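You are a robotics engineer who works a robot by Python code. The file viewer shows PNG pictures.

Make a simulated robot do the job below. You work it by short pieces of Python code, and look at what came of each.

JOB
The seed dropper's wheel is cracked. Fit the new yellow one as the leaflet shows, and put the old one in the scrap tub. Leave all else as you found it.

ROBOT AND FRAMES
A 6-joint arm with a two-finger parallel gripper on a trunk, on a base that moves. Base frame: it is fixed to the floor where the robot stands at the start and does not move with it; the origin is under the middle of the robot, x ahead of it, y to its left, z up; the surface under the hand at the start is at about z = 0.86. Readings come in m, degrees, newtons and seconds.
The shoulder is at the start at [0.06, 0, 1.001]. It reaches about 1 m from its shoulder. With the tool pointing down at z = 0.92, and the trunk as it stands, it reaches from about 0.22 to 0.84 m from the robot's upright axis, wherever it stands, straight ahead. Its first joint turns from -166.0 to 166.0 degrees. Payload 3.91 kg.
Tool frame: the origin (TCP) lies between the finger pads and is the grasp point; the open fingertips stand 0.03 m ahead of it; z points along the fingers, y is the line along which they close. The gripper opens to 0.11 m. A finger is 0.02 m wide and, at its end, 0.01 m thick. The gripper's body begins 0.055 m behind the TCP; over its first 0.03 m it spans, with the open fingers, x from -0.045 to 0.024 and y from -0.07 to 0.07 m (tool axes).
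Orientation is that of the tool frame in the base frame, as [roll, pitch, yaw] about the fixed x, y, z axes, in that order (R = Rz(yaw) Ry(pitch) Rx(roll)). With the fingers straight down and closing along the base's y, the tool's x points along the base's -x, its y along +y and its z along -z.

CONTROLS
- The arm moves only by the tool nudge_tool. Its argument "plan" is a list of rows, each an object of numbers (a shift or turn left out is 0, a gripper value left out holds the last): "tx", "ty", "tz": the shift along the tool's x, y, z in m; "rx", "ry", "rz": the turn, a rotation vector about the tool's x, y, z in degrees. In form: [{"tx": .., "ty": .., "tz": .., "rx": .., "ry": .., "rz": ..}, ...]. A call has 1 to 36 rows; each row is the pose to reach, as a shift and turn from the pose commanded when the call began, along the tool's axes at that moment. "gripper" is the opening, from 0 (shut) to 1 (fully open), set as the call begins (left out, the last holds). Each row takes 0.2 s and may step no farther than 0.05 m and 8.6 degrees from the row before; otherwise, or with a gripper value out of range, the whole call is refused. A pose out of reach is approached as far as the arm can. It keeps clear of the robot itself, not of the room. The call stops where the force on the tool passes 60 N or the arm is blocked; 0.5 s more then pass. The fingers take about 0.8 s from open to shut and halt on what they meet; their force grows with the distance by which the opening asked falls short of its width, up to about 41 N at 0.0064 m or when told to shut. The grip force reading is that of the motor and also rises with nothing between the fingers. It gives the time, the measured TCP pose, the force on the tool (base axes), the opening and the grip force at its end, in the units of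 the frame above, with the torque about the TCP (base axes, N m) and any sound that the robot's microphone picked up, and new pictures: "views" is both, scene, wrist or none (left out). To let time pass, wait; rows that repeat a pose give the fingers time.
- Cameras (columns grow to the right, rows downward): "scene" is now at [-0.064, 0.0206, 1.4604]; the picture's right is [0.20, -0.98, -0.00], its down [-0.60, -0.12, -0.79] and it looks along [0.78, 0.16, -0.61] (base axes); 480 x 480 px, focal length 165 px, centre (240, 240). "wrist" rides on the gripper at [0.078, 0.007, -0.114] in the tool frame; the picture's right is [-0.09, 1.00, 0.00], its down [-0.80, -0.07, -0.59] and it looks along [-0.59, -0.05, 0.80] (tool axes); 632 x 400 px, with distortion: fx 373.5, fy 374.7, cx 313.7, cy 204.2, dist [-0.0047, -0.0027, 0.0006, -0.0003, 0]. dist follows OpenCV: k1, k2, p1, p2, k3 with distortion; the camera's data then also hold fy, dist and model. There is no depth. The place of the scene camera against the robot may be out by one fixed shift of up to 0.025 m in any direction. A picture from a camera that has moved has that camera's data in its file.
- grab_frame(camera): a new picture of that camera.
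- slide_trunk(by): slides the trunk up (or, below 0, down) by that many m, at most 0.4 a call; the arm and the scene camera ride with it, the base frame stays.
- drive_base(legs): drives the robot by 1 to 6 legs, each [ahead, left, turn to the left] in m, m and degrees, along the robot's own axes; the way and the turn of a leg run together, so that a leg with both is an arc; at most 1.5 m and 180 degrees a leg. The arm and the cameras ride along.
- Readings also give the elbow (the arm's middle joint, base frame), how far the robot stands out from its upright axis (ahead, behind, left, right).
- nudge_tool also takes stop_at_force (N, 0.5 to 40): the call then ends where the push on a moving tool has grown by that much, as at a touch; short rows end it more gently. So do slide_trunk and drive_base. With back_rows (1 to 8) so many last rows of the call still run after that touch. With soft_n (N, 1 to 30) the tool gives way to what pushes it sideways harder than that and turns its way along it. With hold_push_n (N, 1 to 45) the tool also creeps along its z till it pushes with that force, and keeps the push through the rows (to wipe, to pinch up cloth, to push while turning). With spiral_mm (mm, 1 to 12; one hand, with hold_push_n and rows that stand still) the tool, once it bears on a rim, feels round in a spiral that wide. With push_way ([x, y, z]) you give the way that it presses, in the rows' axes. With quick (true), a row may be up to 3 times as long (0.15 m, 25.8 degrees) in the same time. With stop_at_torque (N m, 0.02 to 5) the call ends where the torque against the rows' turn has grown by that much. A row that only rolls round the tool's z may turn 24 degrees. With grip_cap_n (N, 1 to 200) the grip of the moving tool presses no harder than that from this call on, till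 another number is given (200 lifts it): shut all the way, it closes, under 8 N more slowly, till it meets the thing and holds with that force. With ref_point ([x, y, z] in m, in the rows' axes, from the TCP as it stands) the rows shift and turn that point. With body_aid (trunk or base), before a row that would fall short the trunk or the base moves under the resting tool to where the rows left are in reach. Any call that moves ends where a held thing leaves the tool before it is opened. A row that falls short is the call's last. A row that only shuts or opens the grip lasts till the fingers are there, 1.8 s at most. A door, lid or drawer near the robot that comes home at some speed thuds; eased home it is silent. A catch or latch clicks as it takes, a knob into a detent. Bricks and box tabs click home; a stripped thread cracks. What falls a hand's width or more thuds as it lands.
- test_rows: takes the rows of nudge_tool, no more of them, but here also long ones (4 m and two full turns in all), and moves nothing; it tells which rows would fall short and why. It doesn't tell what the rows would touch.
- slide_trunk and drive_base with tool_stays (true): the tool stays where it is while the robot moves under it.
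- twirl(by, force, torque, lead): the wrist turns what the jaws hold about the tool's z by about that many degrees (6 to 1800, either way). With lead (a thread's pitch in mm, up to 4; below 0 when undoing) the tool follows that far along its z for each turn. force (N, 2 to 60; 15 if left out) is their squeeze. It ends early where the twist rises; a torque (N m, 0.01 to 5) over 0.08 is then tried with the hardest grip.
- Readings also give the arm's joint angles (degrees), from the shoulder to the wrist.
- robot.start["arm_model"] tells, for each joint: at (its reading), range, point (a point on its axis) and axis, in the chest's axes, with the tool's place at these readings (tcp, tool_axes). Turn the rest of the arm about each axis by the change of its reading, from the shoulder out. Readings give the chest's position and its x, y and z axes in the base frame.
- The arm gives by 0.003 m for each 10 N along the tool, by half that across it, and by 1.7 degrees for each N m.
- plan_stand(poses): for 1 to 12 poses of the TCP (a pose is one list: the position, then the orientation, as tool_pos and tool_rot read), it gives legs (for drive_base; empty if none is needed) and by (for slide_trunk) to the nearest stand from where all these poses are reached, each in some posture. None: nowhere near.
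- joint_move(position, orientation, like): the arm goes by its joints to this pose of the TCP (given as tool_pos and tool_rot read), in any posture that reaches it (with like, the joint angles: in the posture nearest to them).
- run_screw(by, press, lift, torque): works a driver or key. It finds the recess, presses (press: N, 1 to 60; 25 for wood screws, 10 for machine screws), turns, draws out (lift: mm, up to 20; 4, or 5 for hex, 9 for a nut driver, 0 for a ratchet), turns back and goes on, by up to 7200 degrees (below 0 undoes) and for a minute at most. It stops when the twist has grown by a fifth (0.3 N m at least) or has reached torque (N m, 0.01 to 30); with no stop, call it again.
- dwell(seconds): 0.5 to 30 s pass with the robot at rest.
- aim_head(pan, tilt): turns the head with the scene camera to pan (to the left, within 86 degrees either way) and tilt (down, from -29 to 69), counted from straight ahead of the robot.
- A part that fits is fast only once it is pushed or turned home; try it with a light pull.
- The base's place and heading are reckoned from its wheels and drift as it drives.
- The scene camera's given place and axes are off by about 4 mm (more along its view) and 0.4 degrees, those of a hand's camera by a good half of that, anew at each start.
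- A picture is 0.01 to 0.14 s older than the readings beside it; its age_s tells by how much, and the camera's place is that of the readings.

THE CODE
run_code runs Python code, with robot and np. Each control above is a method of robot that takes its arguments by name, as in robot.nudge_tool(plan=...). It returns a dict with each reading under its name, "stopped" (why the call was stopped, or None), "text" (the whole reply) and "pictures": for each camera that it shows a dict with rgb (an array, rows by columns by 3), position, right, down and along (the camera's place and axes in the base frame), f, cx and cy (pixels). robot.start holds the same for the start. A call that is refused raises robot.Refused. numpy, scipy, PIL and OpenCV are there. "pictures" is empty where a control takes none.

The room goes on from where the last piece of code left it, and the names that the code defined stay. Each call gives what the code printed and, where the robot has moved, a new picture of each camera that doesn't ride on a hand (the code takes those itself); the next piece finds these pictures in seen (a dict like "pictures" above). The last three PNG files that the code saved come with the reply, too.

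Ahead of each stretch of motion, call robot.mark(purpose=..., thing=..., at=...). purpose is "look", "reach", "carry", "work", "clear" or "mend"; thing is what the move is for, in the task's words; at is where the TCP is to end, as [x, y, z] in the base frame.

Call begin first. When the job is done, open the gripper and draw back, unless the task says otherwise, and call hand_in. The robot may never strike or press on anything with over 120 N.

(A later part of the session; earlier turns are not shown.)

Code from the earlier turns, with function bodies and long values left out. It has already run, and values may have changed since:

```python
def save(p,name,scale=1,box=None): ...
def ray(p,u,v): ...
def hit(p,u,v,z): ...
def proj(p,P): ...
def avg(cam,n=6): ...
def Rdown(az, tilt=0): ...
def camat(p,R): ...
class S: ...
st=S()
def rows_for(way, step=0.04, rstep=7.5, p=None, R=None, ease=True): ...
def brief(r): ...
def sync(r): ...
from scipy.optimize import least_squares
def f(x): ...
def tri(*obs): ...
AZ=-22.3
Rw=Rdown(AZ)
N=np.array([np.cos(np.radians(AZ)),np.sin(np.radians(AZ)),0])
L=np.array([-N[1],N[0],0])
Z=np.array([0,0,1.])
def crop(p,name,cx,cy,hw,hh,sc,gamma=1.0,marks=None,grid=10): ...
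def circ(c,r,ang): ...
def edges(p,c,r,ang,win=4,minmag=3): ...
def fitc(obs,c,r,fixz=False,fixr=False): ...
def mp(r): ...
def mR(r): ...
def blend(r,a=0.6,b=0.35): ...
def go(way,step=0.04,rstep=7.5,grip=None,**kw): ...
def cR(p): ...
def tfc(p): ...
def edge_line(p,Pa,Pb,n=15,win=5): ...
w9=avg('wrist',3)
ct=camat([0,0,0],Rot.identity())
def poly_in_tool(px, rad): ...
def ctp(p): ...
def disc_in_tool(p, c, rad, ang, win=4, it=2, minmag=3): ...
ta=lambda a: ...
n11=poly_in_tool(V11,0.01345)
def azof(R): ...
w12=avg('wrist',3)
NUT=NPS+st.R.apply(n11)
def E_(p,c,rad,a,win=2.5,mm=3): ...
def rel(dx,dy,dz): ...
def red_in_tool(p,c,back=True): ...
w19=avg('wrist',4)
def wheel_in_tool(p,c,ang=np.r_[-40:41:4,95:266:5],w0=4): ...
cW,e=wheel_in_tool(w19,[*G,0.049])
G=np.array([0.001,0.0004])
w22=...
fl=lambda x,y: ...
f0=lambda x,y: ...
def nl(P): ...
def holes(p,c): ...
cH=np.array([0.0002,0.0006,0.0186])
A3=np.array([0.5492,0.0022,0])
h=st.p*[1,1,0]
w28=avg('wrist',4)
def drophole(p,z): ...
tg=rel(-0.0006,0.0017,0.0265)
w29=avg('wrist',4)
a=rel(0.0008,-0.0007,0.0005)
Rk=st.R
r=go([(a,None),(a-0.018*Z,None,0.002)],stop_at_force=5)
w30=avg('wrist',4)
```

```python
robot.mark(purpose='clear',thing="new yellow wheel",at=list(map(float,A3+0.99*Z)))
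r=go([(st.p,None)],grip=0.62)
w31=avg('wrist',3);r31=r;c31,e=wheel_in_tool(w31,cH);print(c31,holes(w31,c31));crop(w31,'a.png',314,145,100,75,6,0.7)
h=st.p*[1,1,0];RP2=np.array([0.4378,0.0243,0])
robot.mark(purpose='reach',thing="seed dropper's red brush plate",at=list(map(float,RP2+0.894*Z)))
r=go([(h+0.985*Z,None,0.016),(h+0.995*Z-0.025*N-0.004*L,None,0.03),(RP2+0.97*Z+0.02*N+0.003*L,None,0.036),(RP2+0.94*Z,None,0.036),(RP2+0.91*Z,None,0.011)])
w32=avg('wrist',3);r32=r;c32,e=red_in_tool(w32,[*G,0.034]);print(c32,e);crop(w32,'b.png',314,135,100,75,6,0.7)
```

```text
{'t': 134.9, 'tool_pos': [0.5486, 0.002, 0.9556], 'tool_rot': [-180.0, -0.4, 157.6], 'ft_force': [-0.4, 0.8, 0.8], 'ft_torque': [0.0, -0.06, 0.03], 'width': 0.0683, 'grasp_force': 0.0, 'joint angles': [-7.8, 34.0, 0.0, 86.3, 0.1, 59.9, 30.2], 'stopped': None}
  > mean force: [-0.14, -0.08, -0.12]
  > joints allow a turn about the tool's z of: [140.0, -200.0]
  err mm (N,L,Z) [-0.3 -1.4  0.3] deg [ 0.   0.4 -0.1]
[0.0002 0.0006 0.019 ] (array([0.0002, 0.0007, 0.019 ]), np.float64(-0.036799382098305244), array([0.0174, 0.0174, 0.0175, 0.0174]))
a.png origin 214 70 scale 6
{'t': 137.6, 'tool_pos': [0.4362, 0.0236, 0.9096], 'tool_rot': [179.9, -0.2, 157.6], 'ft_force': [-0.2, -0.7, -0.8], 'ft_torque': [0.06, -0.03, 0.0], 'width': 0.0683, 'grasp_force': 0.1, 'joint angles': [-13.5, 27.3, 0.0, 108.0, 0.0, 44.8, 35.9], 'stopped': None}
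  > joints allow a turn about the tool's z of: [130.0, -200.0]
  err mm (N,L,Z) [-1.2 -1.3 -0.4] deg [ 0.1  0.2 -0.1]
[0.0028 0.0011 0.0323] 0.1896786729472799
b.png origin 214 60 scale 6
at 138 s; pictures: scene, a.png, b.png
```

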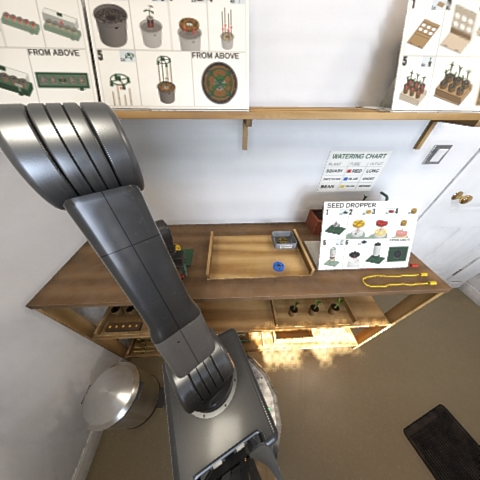

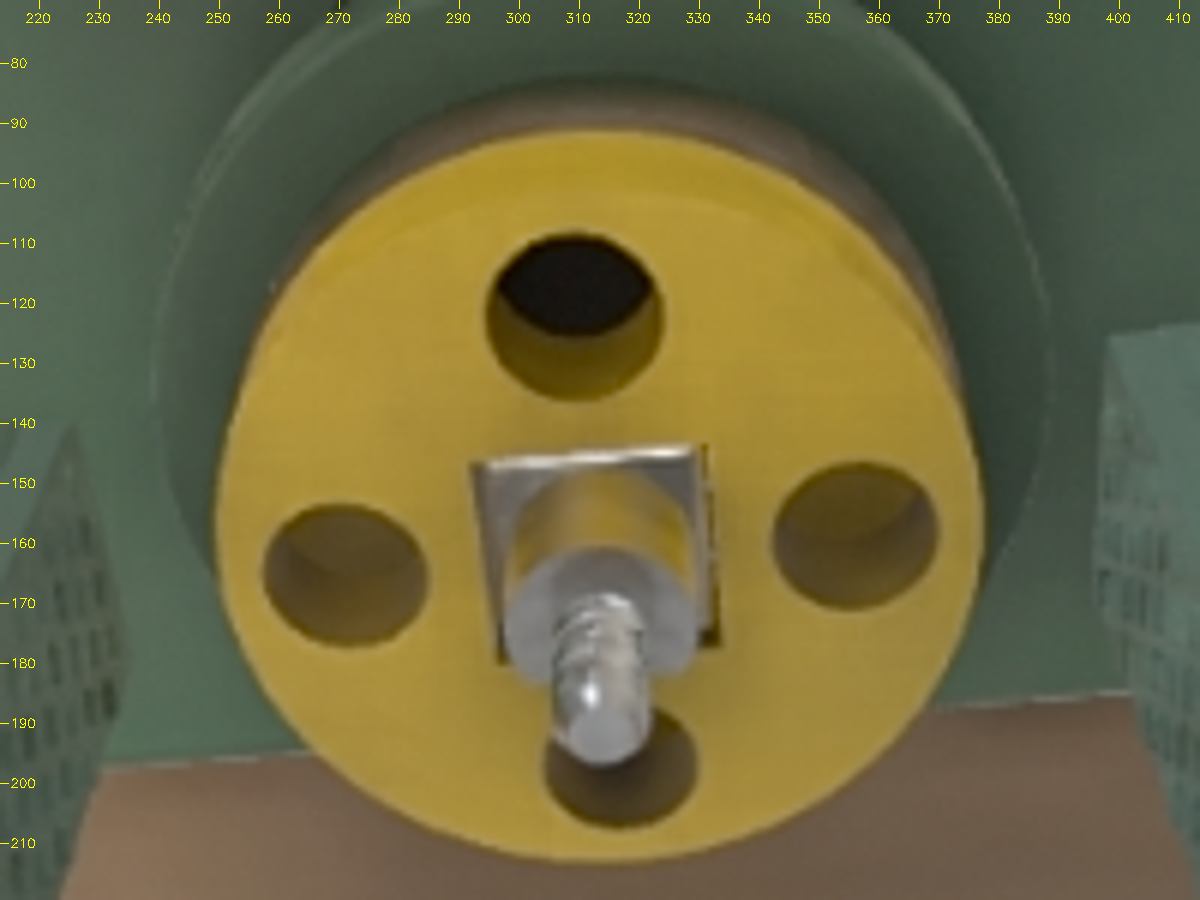

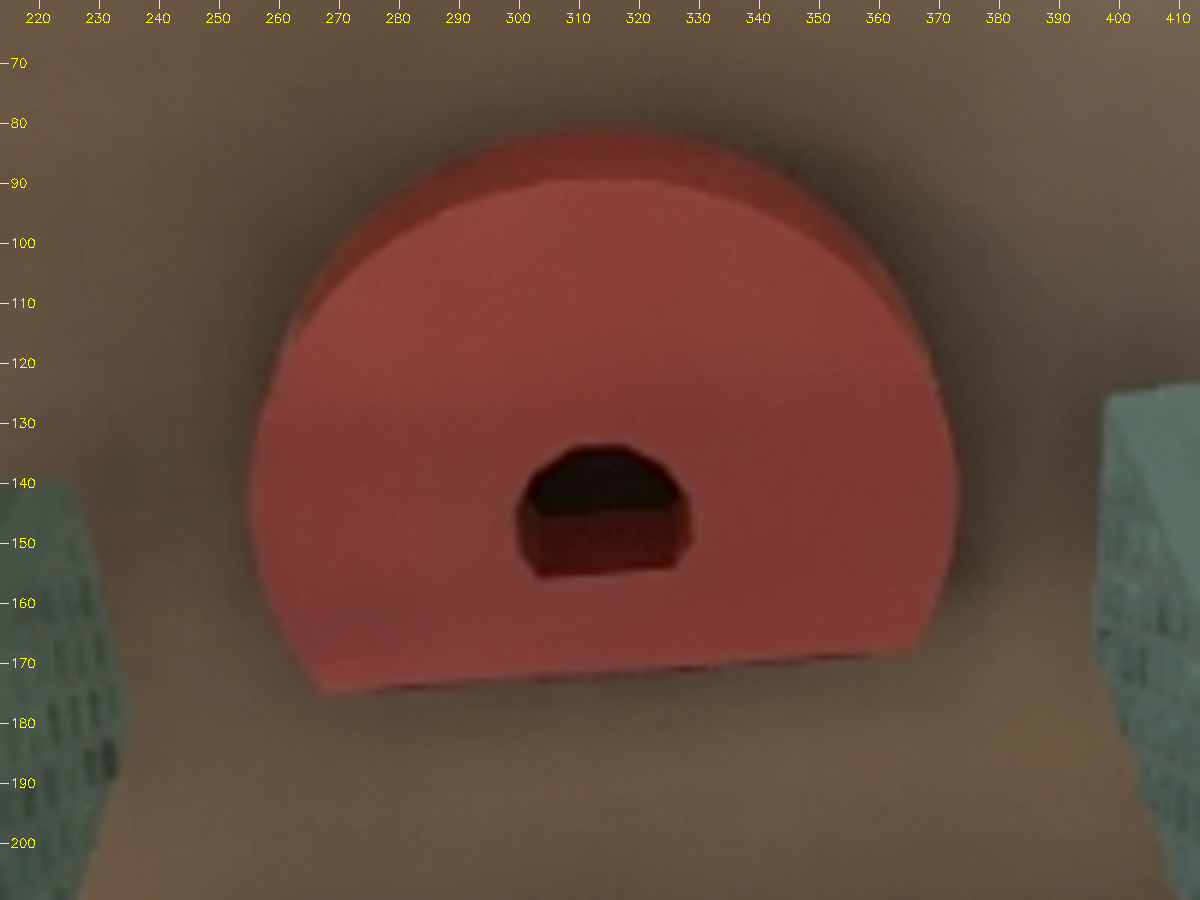

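```python
c32,e=red_in_tool(w32,[-0.0012,0.001,0.0345]);print(c32,e)
assert e<0.08
tg=rel(c32[0]-0.0005,c32[1]-0.0006,c32[2]-0.0186)
r=go([(tg+0.004*Z,None,0.007),(tg,None,0.003)])
w33=avg('wrist',3);c33,e=red_in_tool(w33,[0.0005,0.0006,0.0186]);print(c33,e)
assert abs(c33[1]-0.0006)<0.0015 and abs(c33[2]-0.0184)<0.0013 and abs(c33[0]-0.0005)<0.002
r=go([(st.p,None)],grip=0,grip_cap_n=25)
w34=avg('wrist',3);crop(w34,'a.png',314,145,100,75,6,0.7)
assert 0.047<r['width']<0.054
h=st.p*[1,1,0];A4=np.array([0.5503,0.0029,0])
robot.mark(purpose='carry',thing="seed dropper's red brush plate",at=list(map(float,A3+0.9645*Z)))
r=go([(h+0.93*Z,None,0.018),(h+0.985*Z+0.02*N+0.003*L,None,0.03),(A4+1.005*Z-0.03*N-0.004*L,None,0.033),(A4+0.998*Z-0.006*N,None,0.026),(A4+0.991*Z,None,0.005)])
w35=avg('wrist',4);r35=r;f35=crop(w35,'b.png',314,125,100,95,6,0.7);print(tfc(w35)[0])
```

```text
[-0.0009  0.0009  0.0344] 0.043399934206239665
{'t': 138.7, 'tool_pos': [0.4389, 0.0228, 0.8929], 'tool_rot': [-180.0, -0.2, 157.6], 'ft_force': [0.7, 0.0, 0.4], 'ft_torque': [-0.03, -0.01, -0.03], 'width': 0.0683, 'grasp_force': 0.0, 'joint angles': [-13.4, 29.7, 0.0, 108.3, 0.0, 42.1, 35.7], 'stopped': None}
  > joints allow a turn about the tool's z of: [130.0, -200.0]
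  err mm (N,L,Z) [ 0.2 -1.2 -1.3] deg [ 0.   0.2 -0.1]
[0.0019 0.0002 0.0174] 0.03578485154222266
{'t': 140.4, 'tool_pos': [0.4378, 0.0232, 0.893], 'tool_rot': [179.9, 0.2, 157.5], 'ft_force': [0.1, -0.5, 0.1], 'ft_torque': [0.02, 0.01, 0.01], 'width': 0.0502, 'grasp_force': 21.7, 'joint angles': [-13.4, 29.5, 0.0, 108.6, 0.0, 41.6, 35.8], 'stopped': None}
  > mean force: [-0.05, 0.01, 0.1]
  > joints allow a turn about the tool's z of: [130.0, -200.0]
  err mm (N,L,Z) [-1.  -1.3 -1.2] deg [ 0.1 -0.2 -0.2]
a.png origin 214 70 scale 6
{'t': 142.6, 'tool_pos': [0.5492, 0.0016, 0.9895], 'tool_rot': [179.8, 0.1, 157.6], 'ft_force': [-0.5, -0.5, -0.7], 'ft_torque': [0.0, 0.0, 0.0], 'width': 0.0502, 'grasp_force': 21.8, 'joint angles': [-7.8, 31.1, 0.0, 84.2, 0.1, 64.4, 30.1], 'stopped': None}
  > joints allow a turn about the tool's z of: [140.0, -200.0]
  err mm (N,L,Z) [-0.5 -1.6 -1.5] deg [ 0.2 -0.1 -0.1]
b.png origin 214 30 scale 6
[0.5494 0.0015 0.99  ]
at 143 s; pictures: scene, a.png, b.png
```

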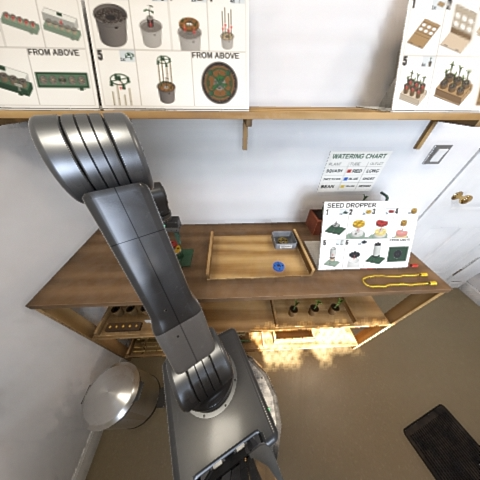

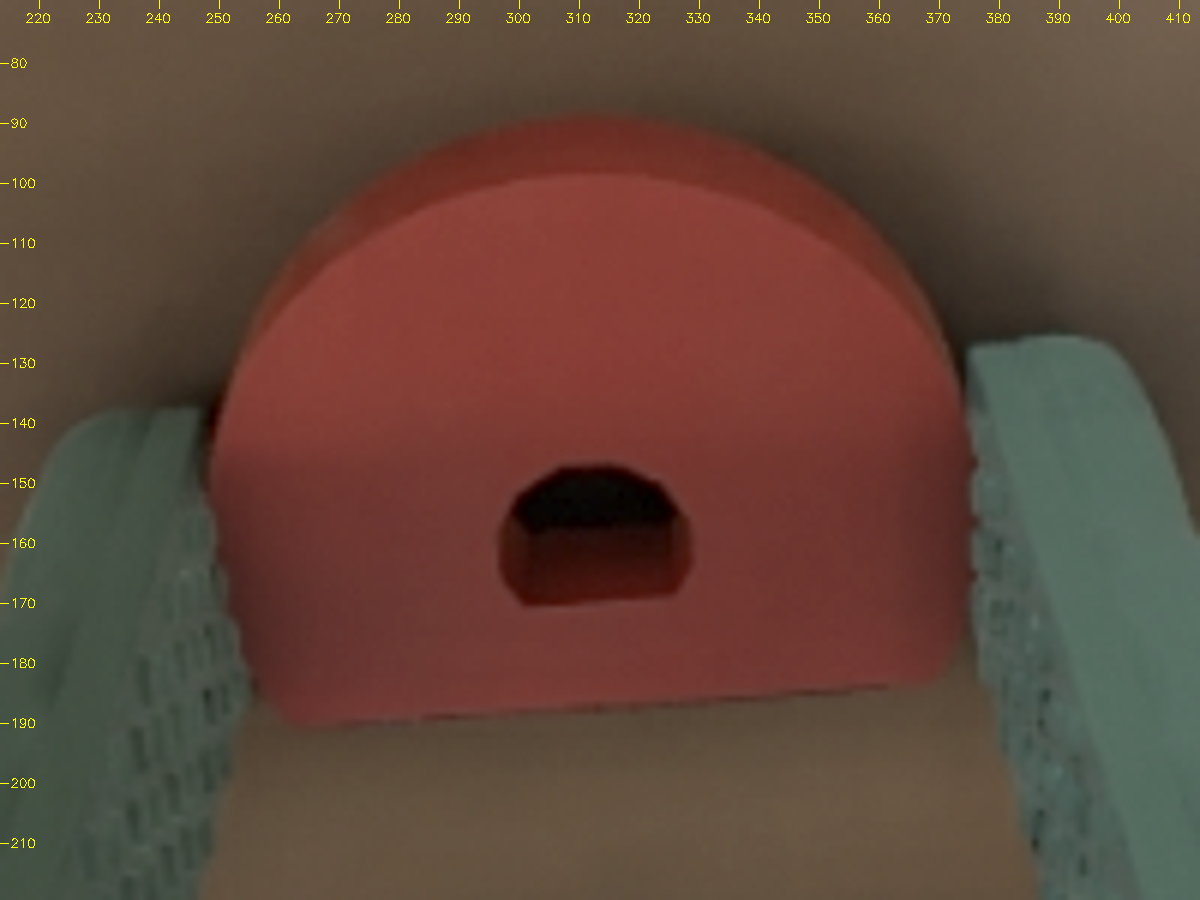

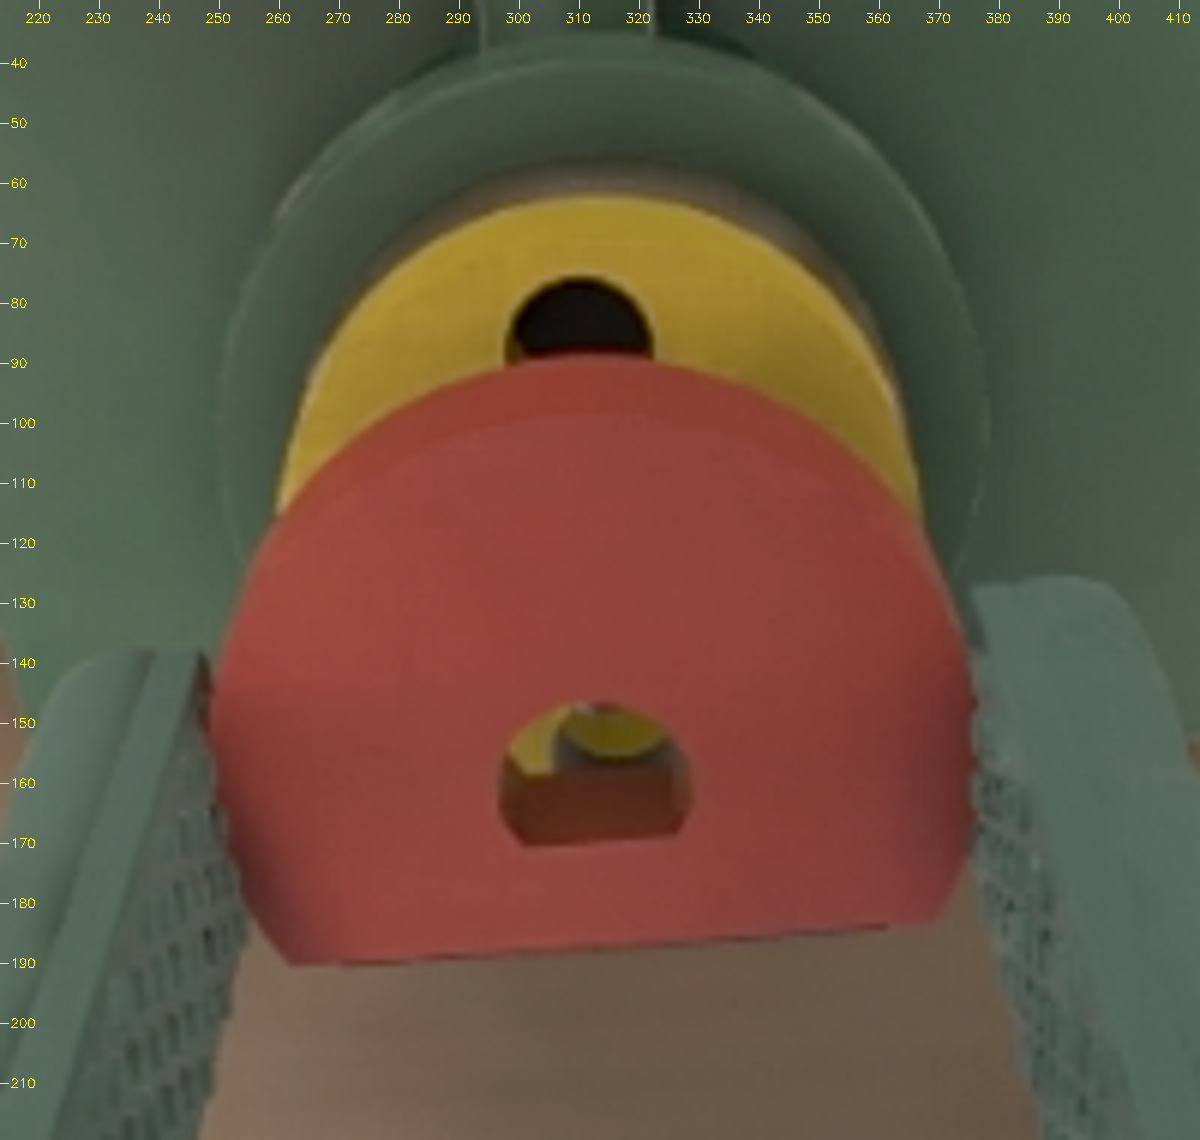

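```python
def fronthole(p,z,x=0.0015,y=0.0006):
    cam=ctp(p);h=np.array([0.0174+x,y,z]);rad=0.0056
    for win in(4,2):
        E=edges(cam,h,rad,ta(np.arange(-84,85,7.)),win=win,minmag=3);hh,rad,e=fitc([(cam,E)],h,rad,fixz=True);h[:2]=hh[:2]
    return h-[0.0174,0,0],rad,e
def lowrim(p,z,x=0.0015,y=0.0006,amax=66):
    cam=ctp(p);h=np.array([x,y,z])
    for win in(3,2):
        E=edges(cam,h,0.026,ta(np.arange(-amax,amax+1,3.)),win=win,minmag=3);hh,rad,e=fitc([(cam,E)],h,0.026,fixz=True,fixr=True);h[:2]=hh[:2]
    return h,e,fitc([(cam,E)],h,0.026,fixr=True)[0]
print(fronthole(w35,0.054),lowrim(w35,0.0637))
print(fronthole(w19,cW[2]),lowrim(w19,cW[2]+0.0097),cW)
```

```text
(array([0.0013, 0.0008, 0.054 ]), np.float64(0.005640126965214642), np.float64(0.0050694323855387385)) (array([0.0014, 0.0008, 0.0637]), np.float64(0.04148795257795379), array([0.0013, 0.0008, 0.0641]))
(array([0.0004, 0.0012, 0.0494]), np.float64(0.005648615587263151), np.float64(0.004240171837216304)) (array([0.0005, 0.0012, 0.0591]), np.float64(0.04011334473981443), array([0.0006, 0.0013, 0.0588])) [0.0004 0.0012 0.0494]
at 143 s; pictures: none, as the robot has not moved
```

```python
tg=rel(-0.0002,0.0002,0.0148)
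r=go([(tg,None,0.005)],stop_at_force=3)
w36=avg('wrist',4);r36=r;f36=crop(w36,'b.png',314,135,100,85,6,0.7);zz=(mp(r)[2]+tfc(w36)[0][2])/2;print(zz,lowrim(w36,zz-0.926,amax=54))
```

```text
{'t': 143.7, 'tool_pos': [0.5487, 0.0003, 0.9752], 'tool_rot': [179.9, 0.1, 157.5], 'ft_force': [-0.8, 0.4, 0.0], 'ft_torque': [0.04, -0.01, 0.0], 'width': 0.0502, 'grasp_force': 21.4, 'joint angles': [-7.8, 32.2, 0.0, 85.3, 0.1, 62.3, 30.1], 'stopped': None}
  > joints allow a turn about the tool's z of: [140.0, -200.0]
  err mm (N,L,Z) [-0.7 -3.2 -1. ] deg [ 0.1 -0.1 -0.2]
b.png origin 214 50 scale 6
0.9749110421921436 (array([0.0011, 0.0009, 0.0489]), np.float64(0.03454252993274204), array([0.0008, 0.0008, 0.0501]))
at 144 s; pictures: scene, b.png
```

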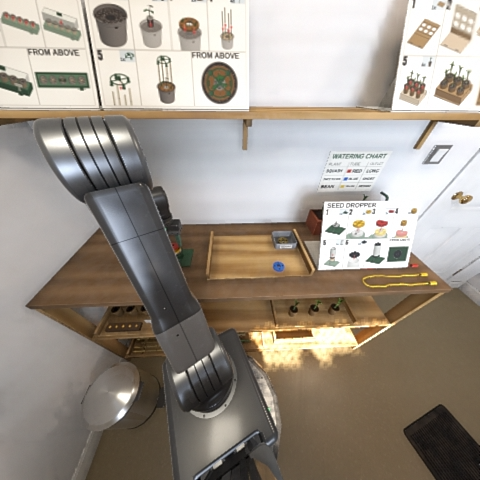

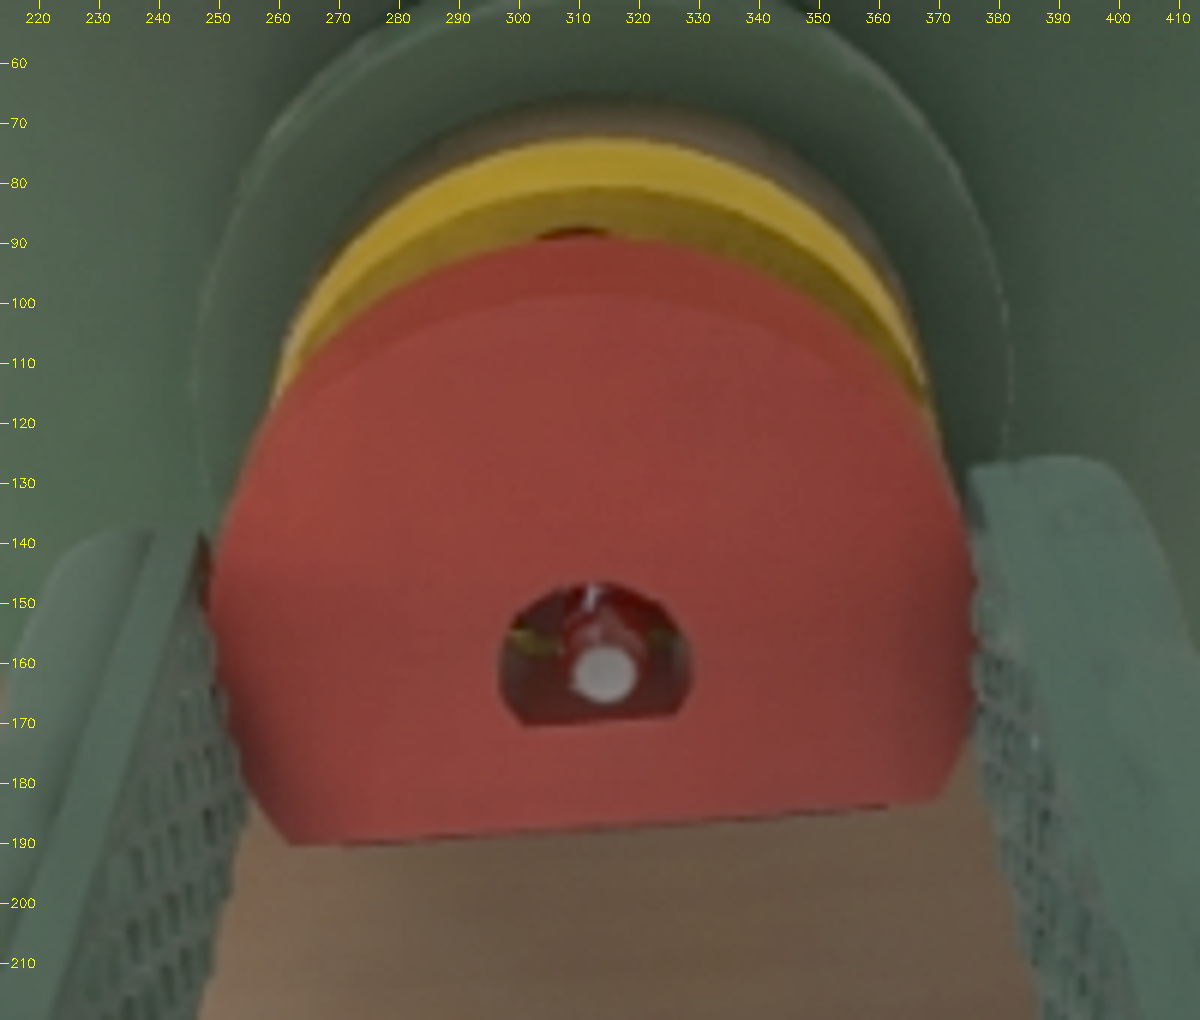

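```python
robot.mark(purpose='work',thing="seed dropper's red brush plate",at=list(map(float,A3+0.963*Z)))
a=rel(-0.0008,0.0005,0.0004);Rk=st.R
r=go([(a,None),(a-0.018*Z,None,0.002)],stop_at_force=5)
if r['stopped']: st.R=Rk;st.p=np.r_[a[:2],mp(r)[2]]
w37=avg('wrist',4);r37=r;f37=crop(w37,'b.png',314,145,100,70,6,0.7);print(tfc(w37)[0])
```

```text
{'t': 146.1, 'tool_pos': [0.5507, 0.0023, 0.9627], 'tool_rot': [179.9, 0.1, 157.5], 'ft_force': [0.0, -1.2, 0.5], 'ft_torque': [-0.02, 0.01, -0.01], 'width': 0.0502, 'grasp_force': 21.4, 'joint angles': [-7.9, 33.3, 0.0, 85.9, 0.0, 60.5, 30.2], 'stopped': "stopped in row 10: the force on the tool changed by as much as was asked; the commanded pose now lies on the row's line, as far along as the tool got"}
  > joints allow a turn about the tool's z of: [140.0, -200.0]
  > stopped in row 10: the force on the tool changed by as much as was asked; the commanded pose now lies on the row's line, as far along as the tool got
  err mm (N,L,Z) [0. 0. 0.] deg [0. 0. 0.]
b.png origin 214 75 scale 6
[0.55   0.0004 0.963 ]
at 146 s; pictures: scene, b.png
```

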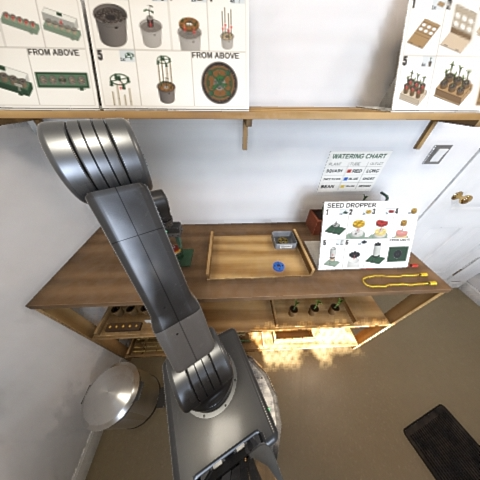

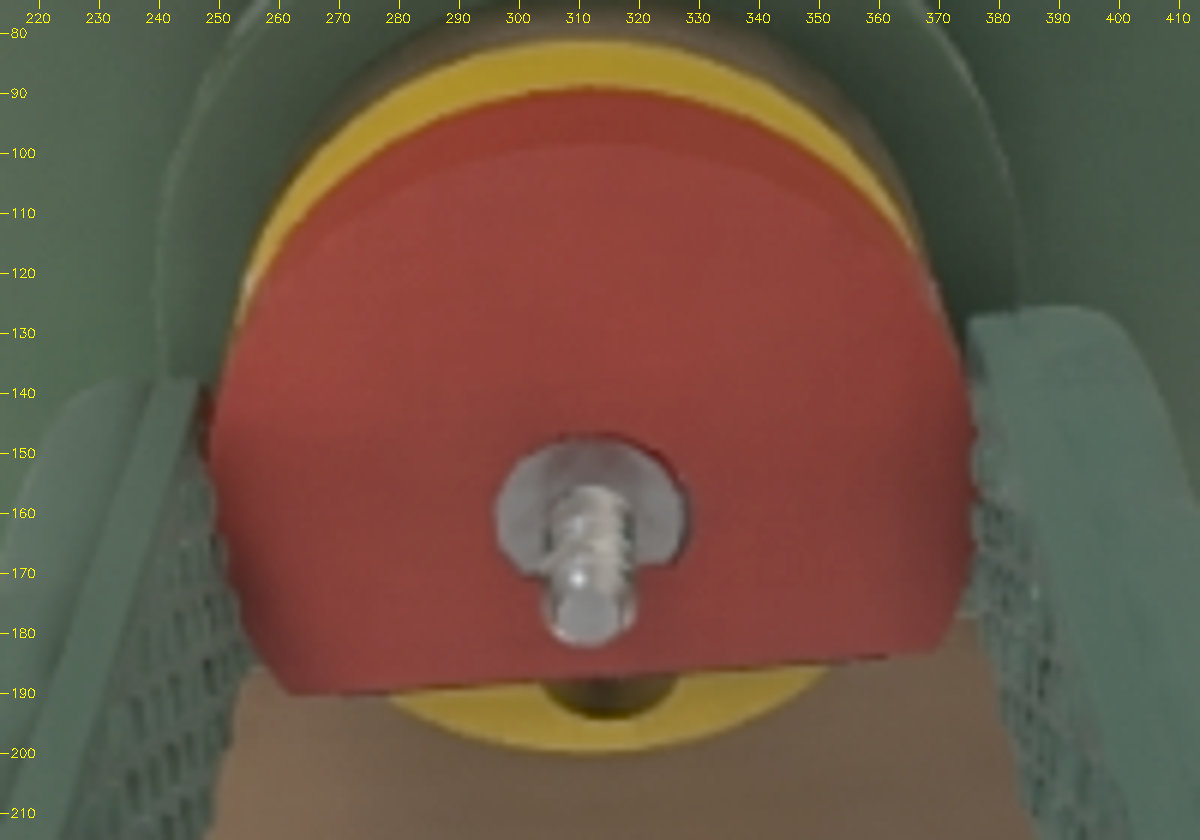

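```python
robot.mark(purpose='clear',thing="seed dropper's red brush plate",at=list(map(float,A3+0.99*Z)))
r=go([(st.p,None)],grip=0.6)
w38=avg('wrist',3);r38=r;crop(w38,'a.png',314,145,100,70,6,0.7);print(red_in_tool(w38,[0.0015,0.0003,0.0175]))
st.p=st.p-0.0006*N-0.0017*L
h=st.p*[1,1,0];Rn2=Rdown(AZ+90);NP2=(NUT-Rn2.apply([0.0012,0.0006,0]))*[1,1,0]
robot.mark(purpose='reach',thing="seed dropper's brass nut",at=list(map(float,NP2+0.896*Z)))
r=go([(h+0.988*Z,None,0.013),(h+0.998*Z-0.018*N+0.012*L,Rdown(AZ+12),0.03),(NP2+0.98*Z+0.02*N-0.012*L,Rdown(AZ+58),0.036),(NP2+0.945*Z,Rdown(AZ+82),0.036),(NP2+0.92*Z,Rn2,0.011)],rstep=8.4)
w39=avg('wrist',4);r39=r;f39=crop(w39,'b.png',314,135,60,55,10,0.7)
```

```text
{'t': 147.0, 'tool_pos': [0.5526, 0.0022, 0.9615], 'tool_rot': [179.9, 0.1, 157.5], 'ft_force': [-0.2, 0.0, -0.1], 'ft_torque': [-0.02, 0.04, -0.01], 'width': 0.0662, 'grasp_force': 0.0, 'joint angles': [-7.8, 33.5, 0.0, 85.8, 0.0, 60.6, 30.2], 'stopped': None}
  > mean force: [0.28, -0.1, -0.31]
  > joints allow a turn about the tool's z of: [140.0, -200.0]
  err mm (N,L,Z) [ 1.4 -0.5 -1.2] deg [ 0.1 -0.1 -0.2]
a.png origin 214 75 scale 6
(array([0.0025, 0.0001, 0.0171]), np.float64(0.03196591539805782))
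{'t': 150.7, 'tool_pos': [0.4718, 0.1075, 0.9208], 'tool_rot': [-179.9, 0.2, -112.2], 'ft_force': [0.2, 1.0, 0.0], 'ft_torque': [0.02, -0.01, -0.02], 'width': 0.0662, 'grasp_force': 0.1, 'joint angles': [-23.3, 30.6, 0.0, 99.5, 0.1, 49.6, -44.5], 'stopped': None}
  > joints allow a turn about the tool's z of: [210.0, -120.0]
  err mm (N,L,Z) [0.2 0.4 0.8] deg [ 0.2 -0.1  0.1]
b.png origin 254 80 scale 10
at 151 s; pictures: scene, a.png, b.png
```

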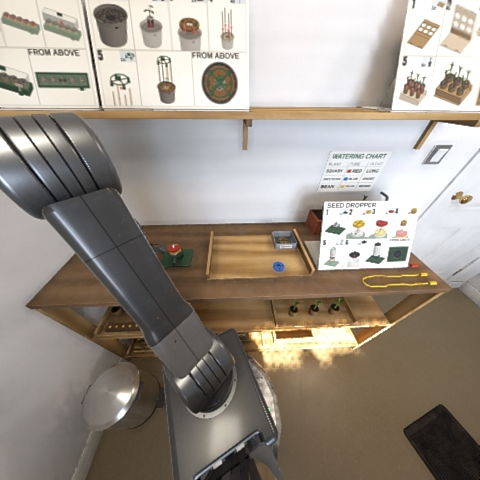

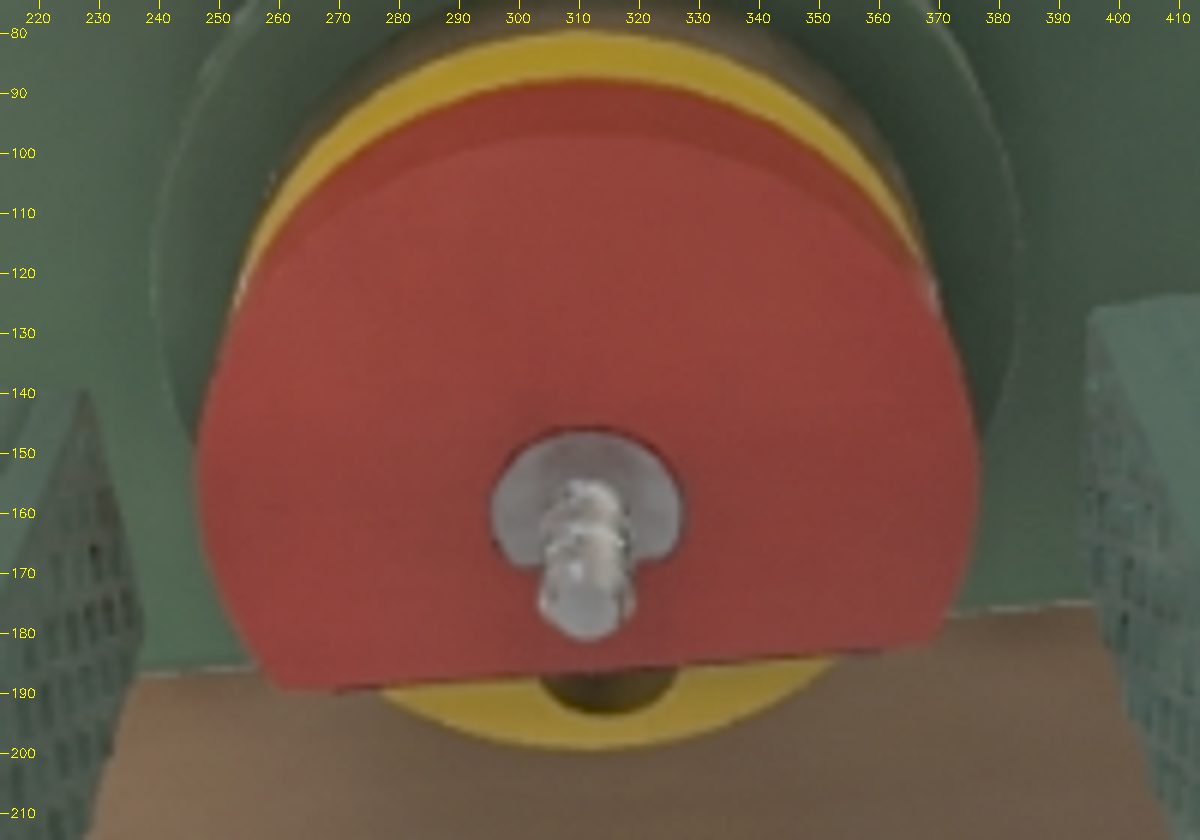

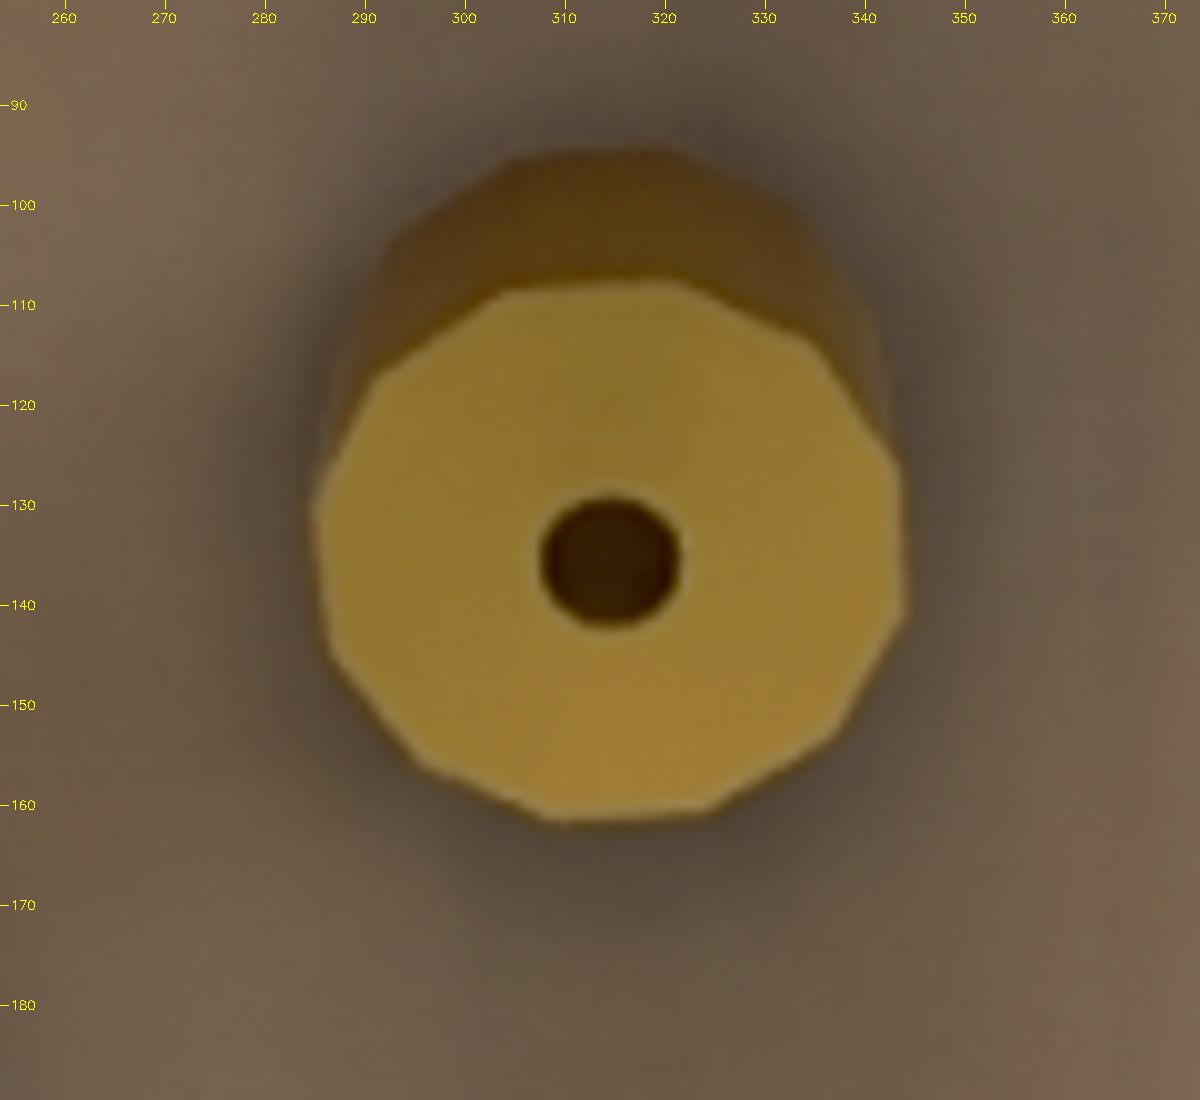

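```python
def nut_in_tool(p,c,phi=15.0):
    cam=ctp(p);c=np.array(c,float)
    for win in(4,2):
        E=edges(cam,c,0.0131,ta(np.r_[-66:67:3,114:247:3]),win=win,minmag=1.5)
        def f(x):
            P=np.array([hit(ct,u,v,x[2])[:2]-x[:2] for u,v in E]);a=np.degrees(np.arctan2(P[:,1],P[:,0]))
            return (np.linalg.norm(P,axis=1)*np.cos(np.radians((a-x[3])%30-15))-0.013)*1000
        o=least_squares(f,[*c,phi],loss='soft_l1',f_scale=0.1,x_scale=[.001,.001,.001,1]);c=o.x[:3];phi=o.x[3]
    return c,phi,np.median(np.abs(o.fun))
V39=[f39(*q) for q in[(508,288),(672,279),(816,345),(902,470),(908,612),(838,738),(710,812),(556,824),(420,768),(327,653),(311,510),(373,376)]]
n39=poly_in_tool(V39,0.01345);print(n39,nut_in_tool(w39,n39),nut_in_tool(w9,[0.0003,0.0006,0.0145]),nut_in_tool(w12,n11))
n39=nut_in_tool(w39,n39)[0]
tg=rel(n39[0]-0.0017,n39[1]-0.0006,n39[2]-0.0138)
r=go([(tg+0.005*Z,None,0.007),(tg,None,0.003)],grip=0.42)
w40=avg('wrist',3);n40,ph,e=nut_in_tool(w40,[0.0017,0.0006,0.0135]);print(n40,ph,e);crop(w40,'a.png',314,155,60,55,8,0.7)
assert abs(n40[1]-0.0006)<0.002 and abs(n40[2]-0.0135)<0.002 and abs(n40[0]-0.0017)<0.001
r=go([(st.p,None)],grip=0,grip_cap_n=25)
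w41=avg('wrist',3);print(nut_in_tool(w41,n40));crop(w41,'b.png',314,155,60,55,8,0.7)
```

```text
[0.0032 0.0015 0.0371] (array([0.0024, 0.0014, 0.0388]), np.float64(15.768045550567923), np.float64(0.025002429692029884)) (array([-0.0001,  0.0006,  0.015 ]), np.float64(14.336702691832185), np.float64(0.03229384942253586)) (array([0.002 , 0.0006, 0.0155]), np.float64(15.883899135132681), np.float64(0.04579480867616687))
{'t': 152.4, 'tool_pos': [0.4701, 0.1073, 0.8947], 'tool_rot': [179.9, 0.1, -112.2], 'ft_force': [-0.5, -1.0, -0.6], 'ft_torque': [0.05, -0.01, 0.0], 'width': 0.0454, 'grasp_force': 0.1, 'joint angles': [-23.5, 33.5, 0.0, 100.8, 0.0, 45.8, -44.4], 'stopped': None}
  > joints allow a turn about the tool's z of: [210.0, -120.0]
  err mm (N,L,Z) [-0.5  0.2 -0.3] deg [0.1 0.1 0.1]
[ 0.0021 -0.0002  0.0131] 15.975660830320486 0.022964059519800864
a.png origin 254 100 scale 8
{'t': 153.9, 'tool_pos': [0.4702, 0.1068, 0.895], 'tool_rot': [-179.9, 0.2, -112.3], 'ft_force': [-0.4, 0.9, 2.6], 'ft_torque': [-0.01, 0.02, -0.02], 'width': 0.0254, 'grasp_force': 24.3, 'joint angles': [-23.4, 33.4, 0.0, 100.8, 0.1, 45.6, -44.5], 'stopped': None}
  > mean force: [0.0, 0.59, 0.71]
  > joints allow a turn about the tool's z of: [210.0, -120.0]
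  err mm (N,L,Z) [-0.2 -0.2  0. ] deg [ 0.2 -0.1 -0. ]
(array([0.0026, 0.0007, 0.0131]), np.float64(15.694349905740731), np.float64(0.04165331466246709))
b.png origin 254 100 scale 8
at 154 s; pictures: scene, a.png, b.png
```

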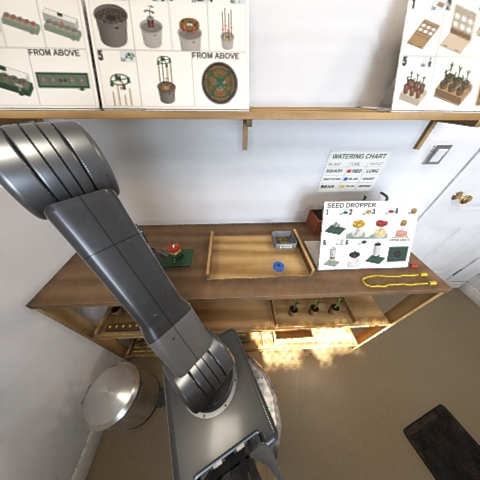

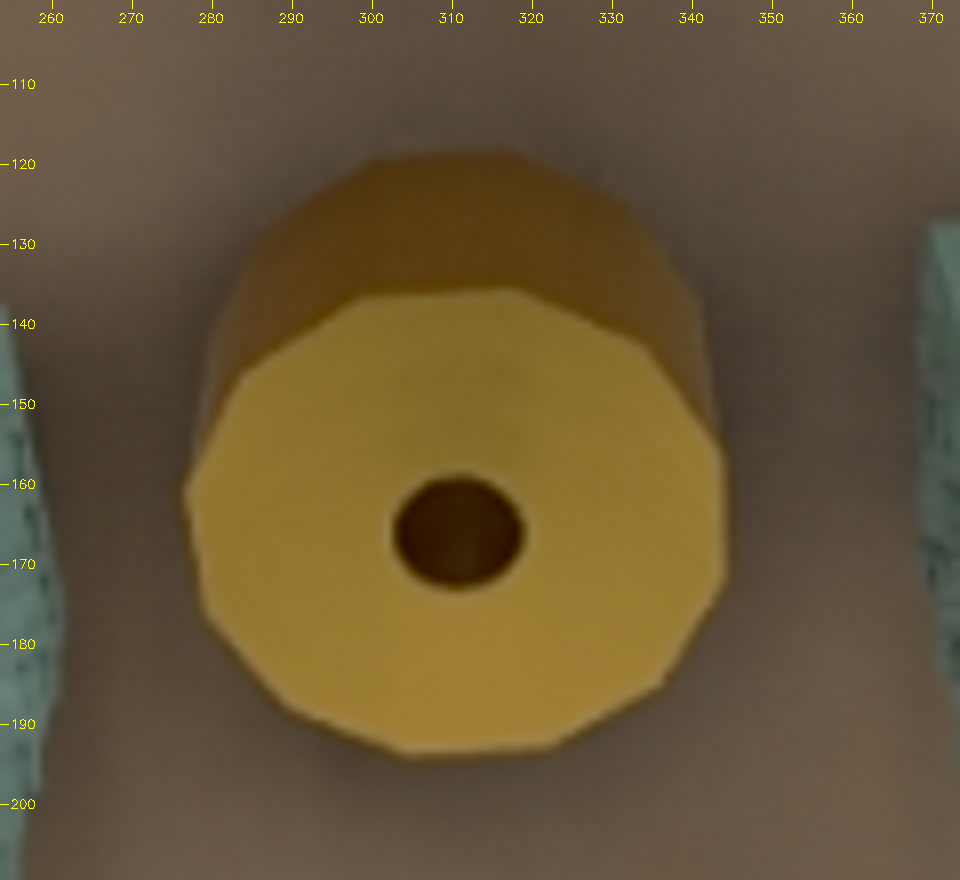

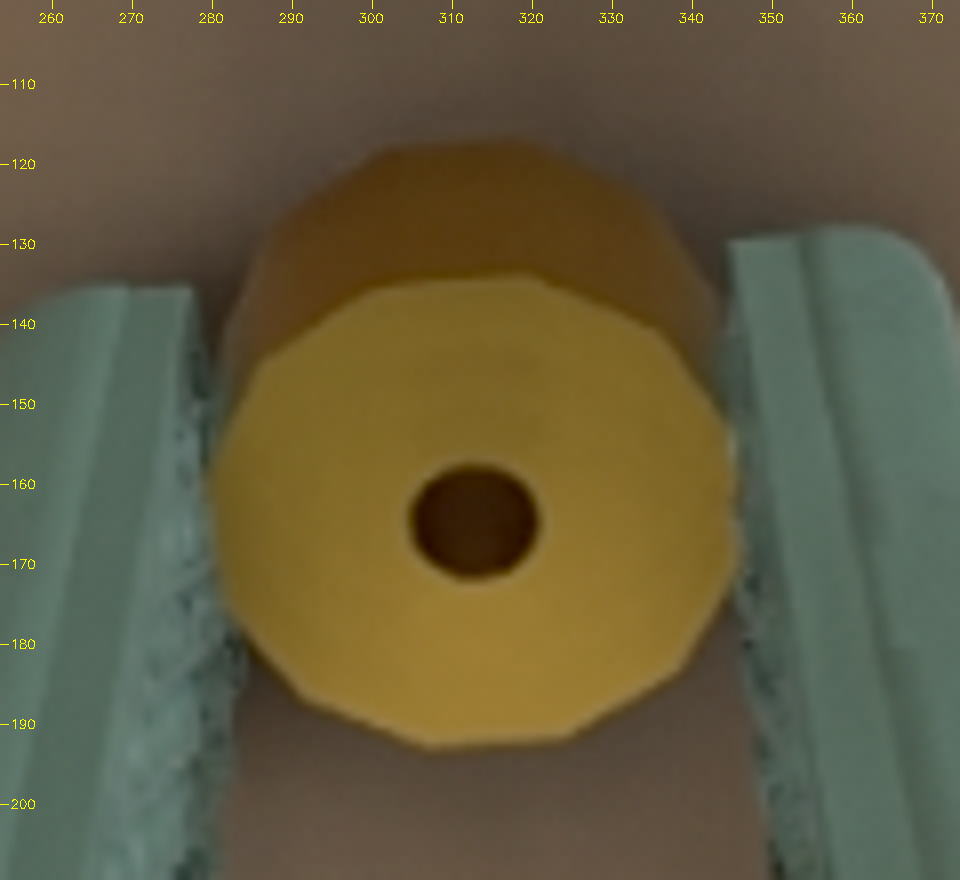

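```python
nH=np.array([0.0026,0.0007,0.0131]);A5=np.array([0.5502,0.0026,0]);h=st.p*[1,1,0];Rb=Rdown(AZ+180)
robot.mark(purpose='carry',thing="seed dropper's brass nut",at=list(map(float,A5+0.98*Z)))
way=[(h+0.92*Z,None,0.013),(h+0.985*Z+0.015*N-0.01*L,Rdown(AZ+115),0.03),(A5+1.005*Z-0.028*N+0.018*L,Rdown(AZ+156),0.033),(A5+0.998*Z,Rb,0.026),(A5+0.9895*Z,Rb,0.004)]
tt=robot.test_rows(plan=rows_for(way,rstep=8.4)[0])['text'];print(tt);assert 'every row' in tt
r=go(way,rstep=8.4)
w42=avg('wrist',4);r42=r;f42=crop(w42,'b.png',314,125,90,85,7,0.7);zz=(mp(r)[2]+tfc(w42)[0][2])/2;print(zz,fronthole(w42,zz-0.9358,0.0026),lowrim(w42,zz-0.926,0.0026,amax=48))
```

```text
every row is in reach
{'t': 157.6, 'tool_pos': [0.5504, 0.0018, 0.9883], 'tool_rot': [179.9, 0.0, -22.3], 'ft_force': [-0.1, -1.6, -0.8], 'ft_torque': [0.01, -0.01, -0.01], 'width': 0.0254, 'grasp_force': 24.6, 'joint angles': [-7.7, 31.4, 0.0, 84.0, 0.0, 64.5, -150.0], 'stopped': None}
  > joints allow a turn about the tool's z of: [320.0, -20.0]
  err mm (N,L,Z) [ 0.5 -0.7 -1.2] deg [-0.1  0.   0. ]
b.png origin 224 40 scale 7
0.9887773650787617 (array([0.001 , 0.0007, 0.053 ]), np.float64(0.0055186718968061686), np.float64(0.0028336290361433147)) (array([0.0009, 0.0006, 0.0628]), np.float64(0.03653370038501566), array([0.0008, 0.0006, 0.0628]))
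at 158 s; pictures: scene, b.png
```

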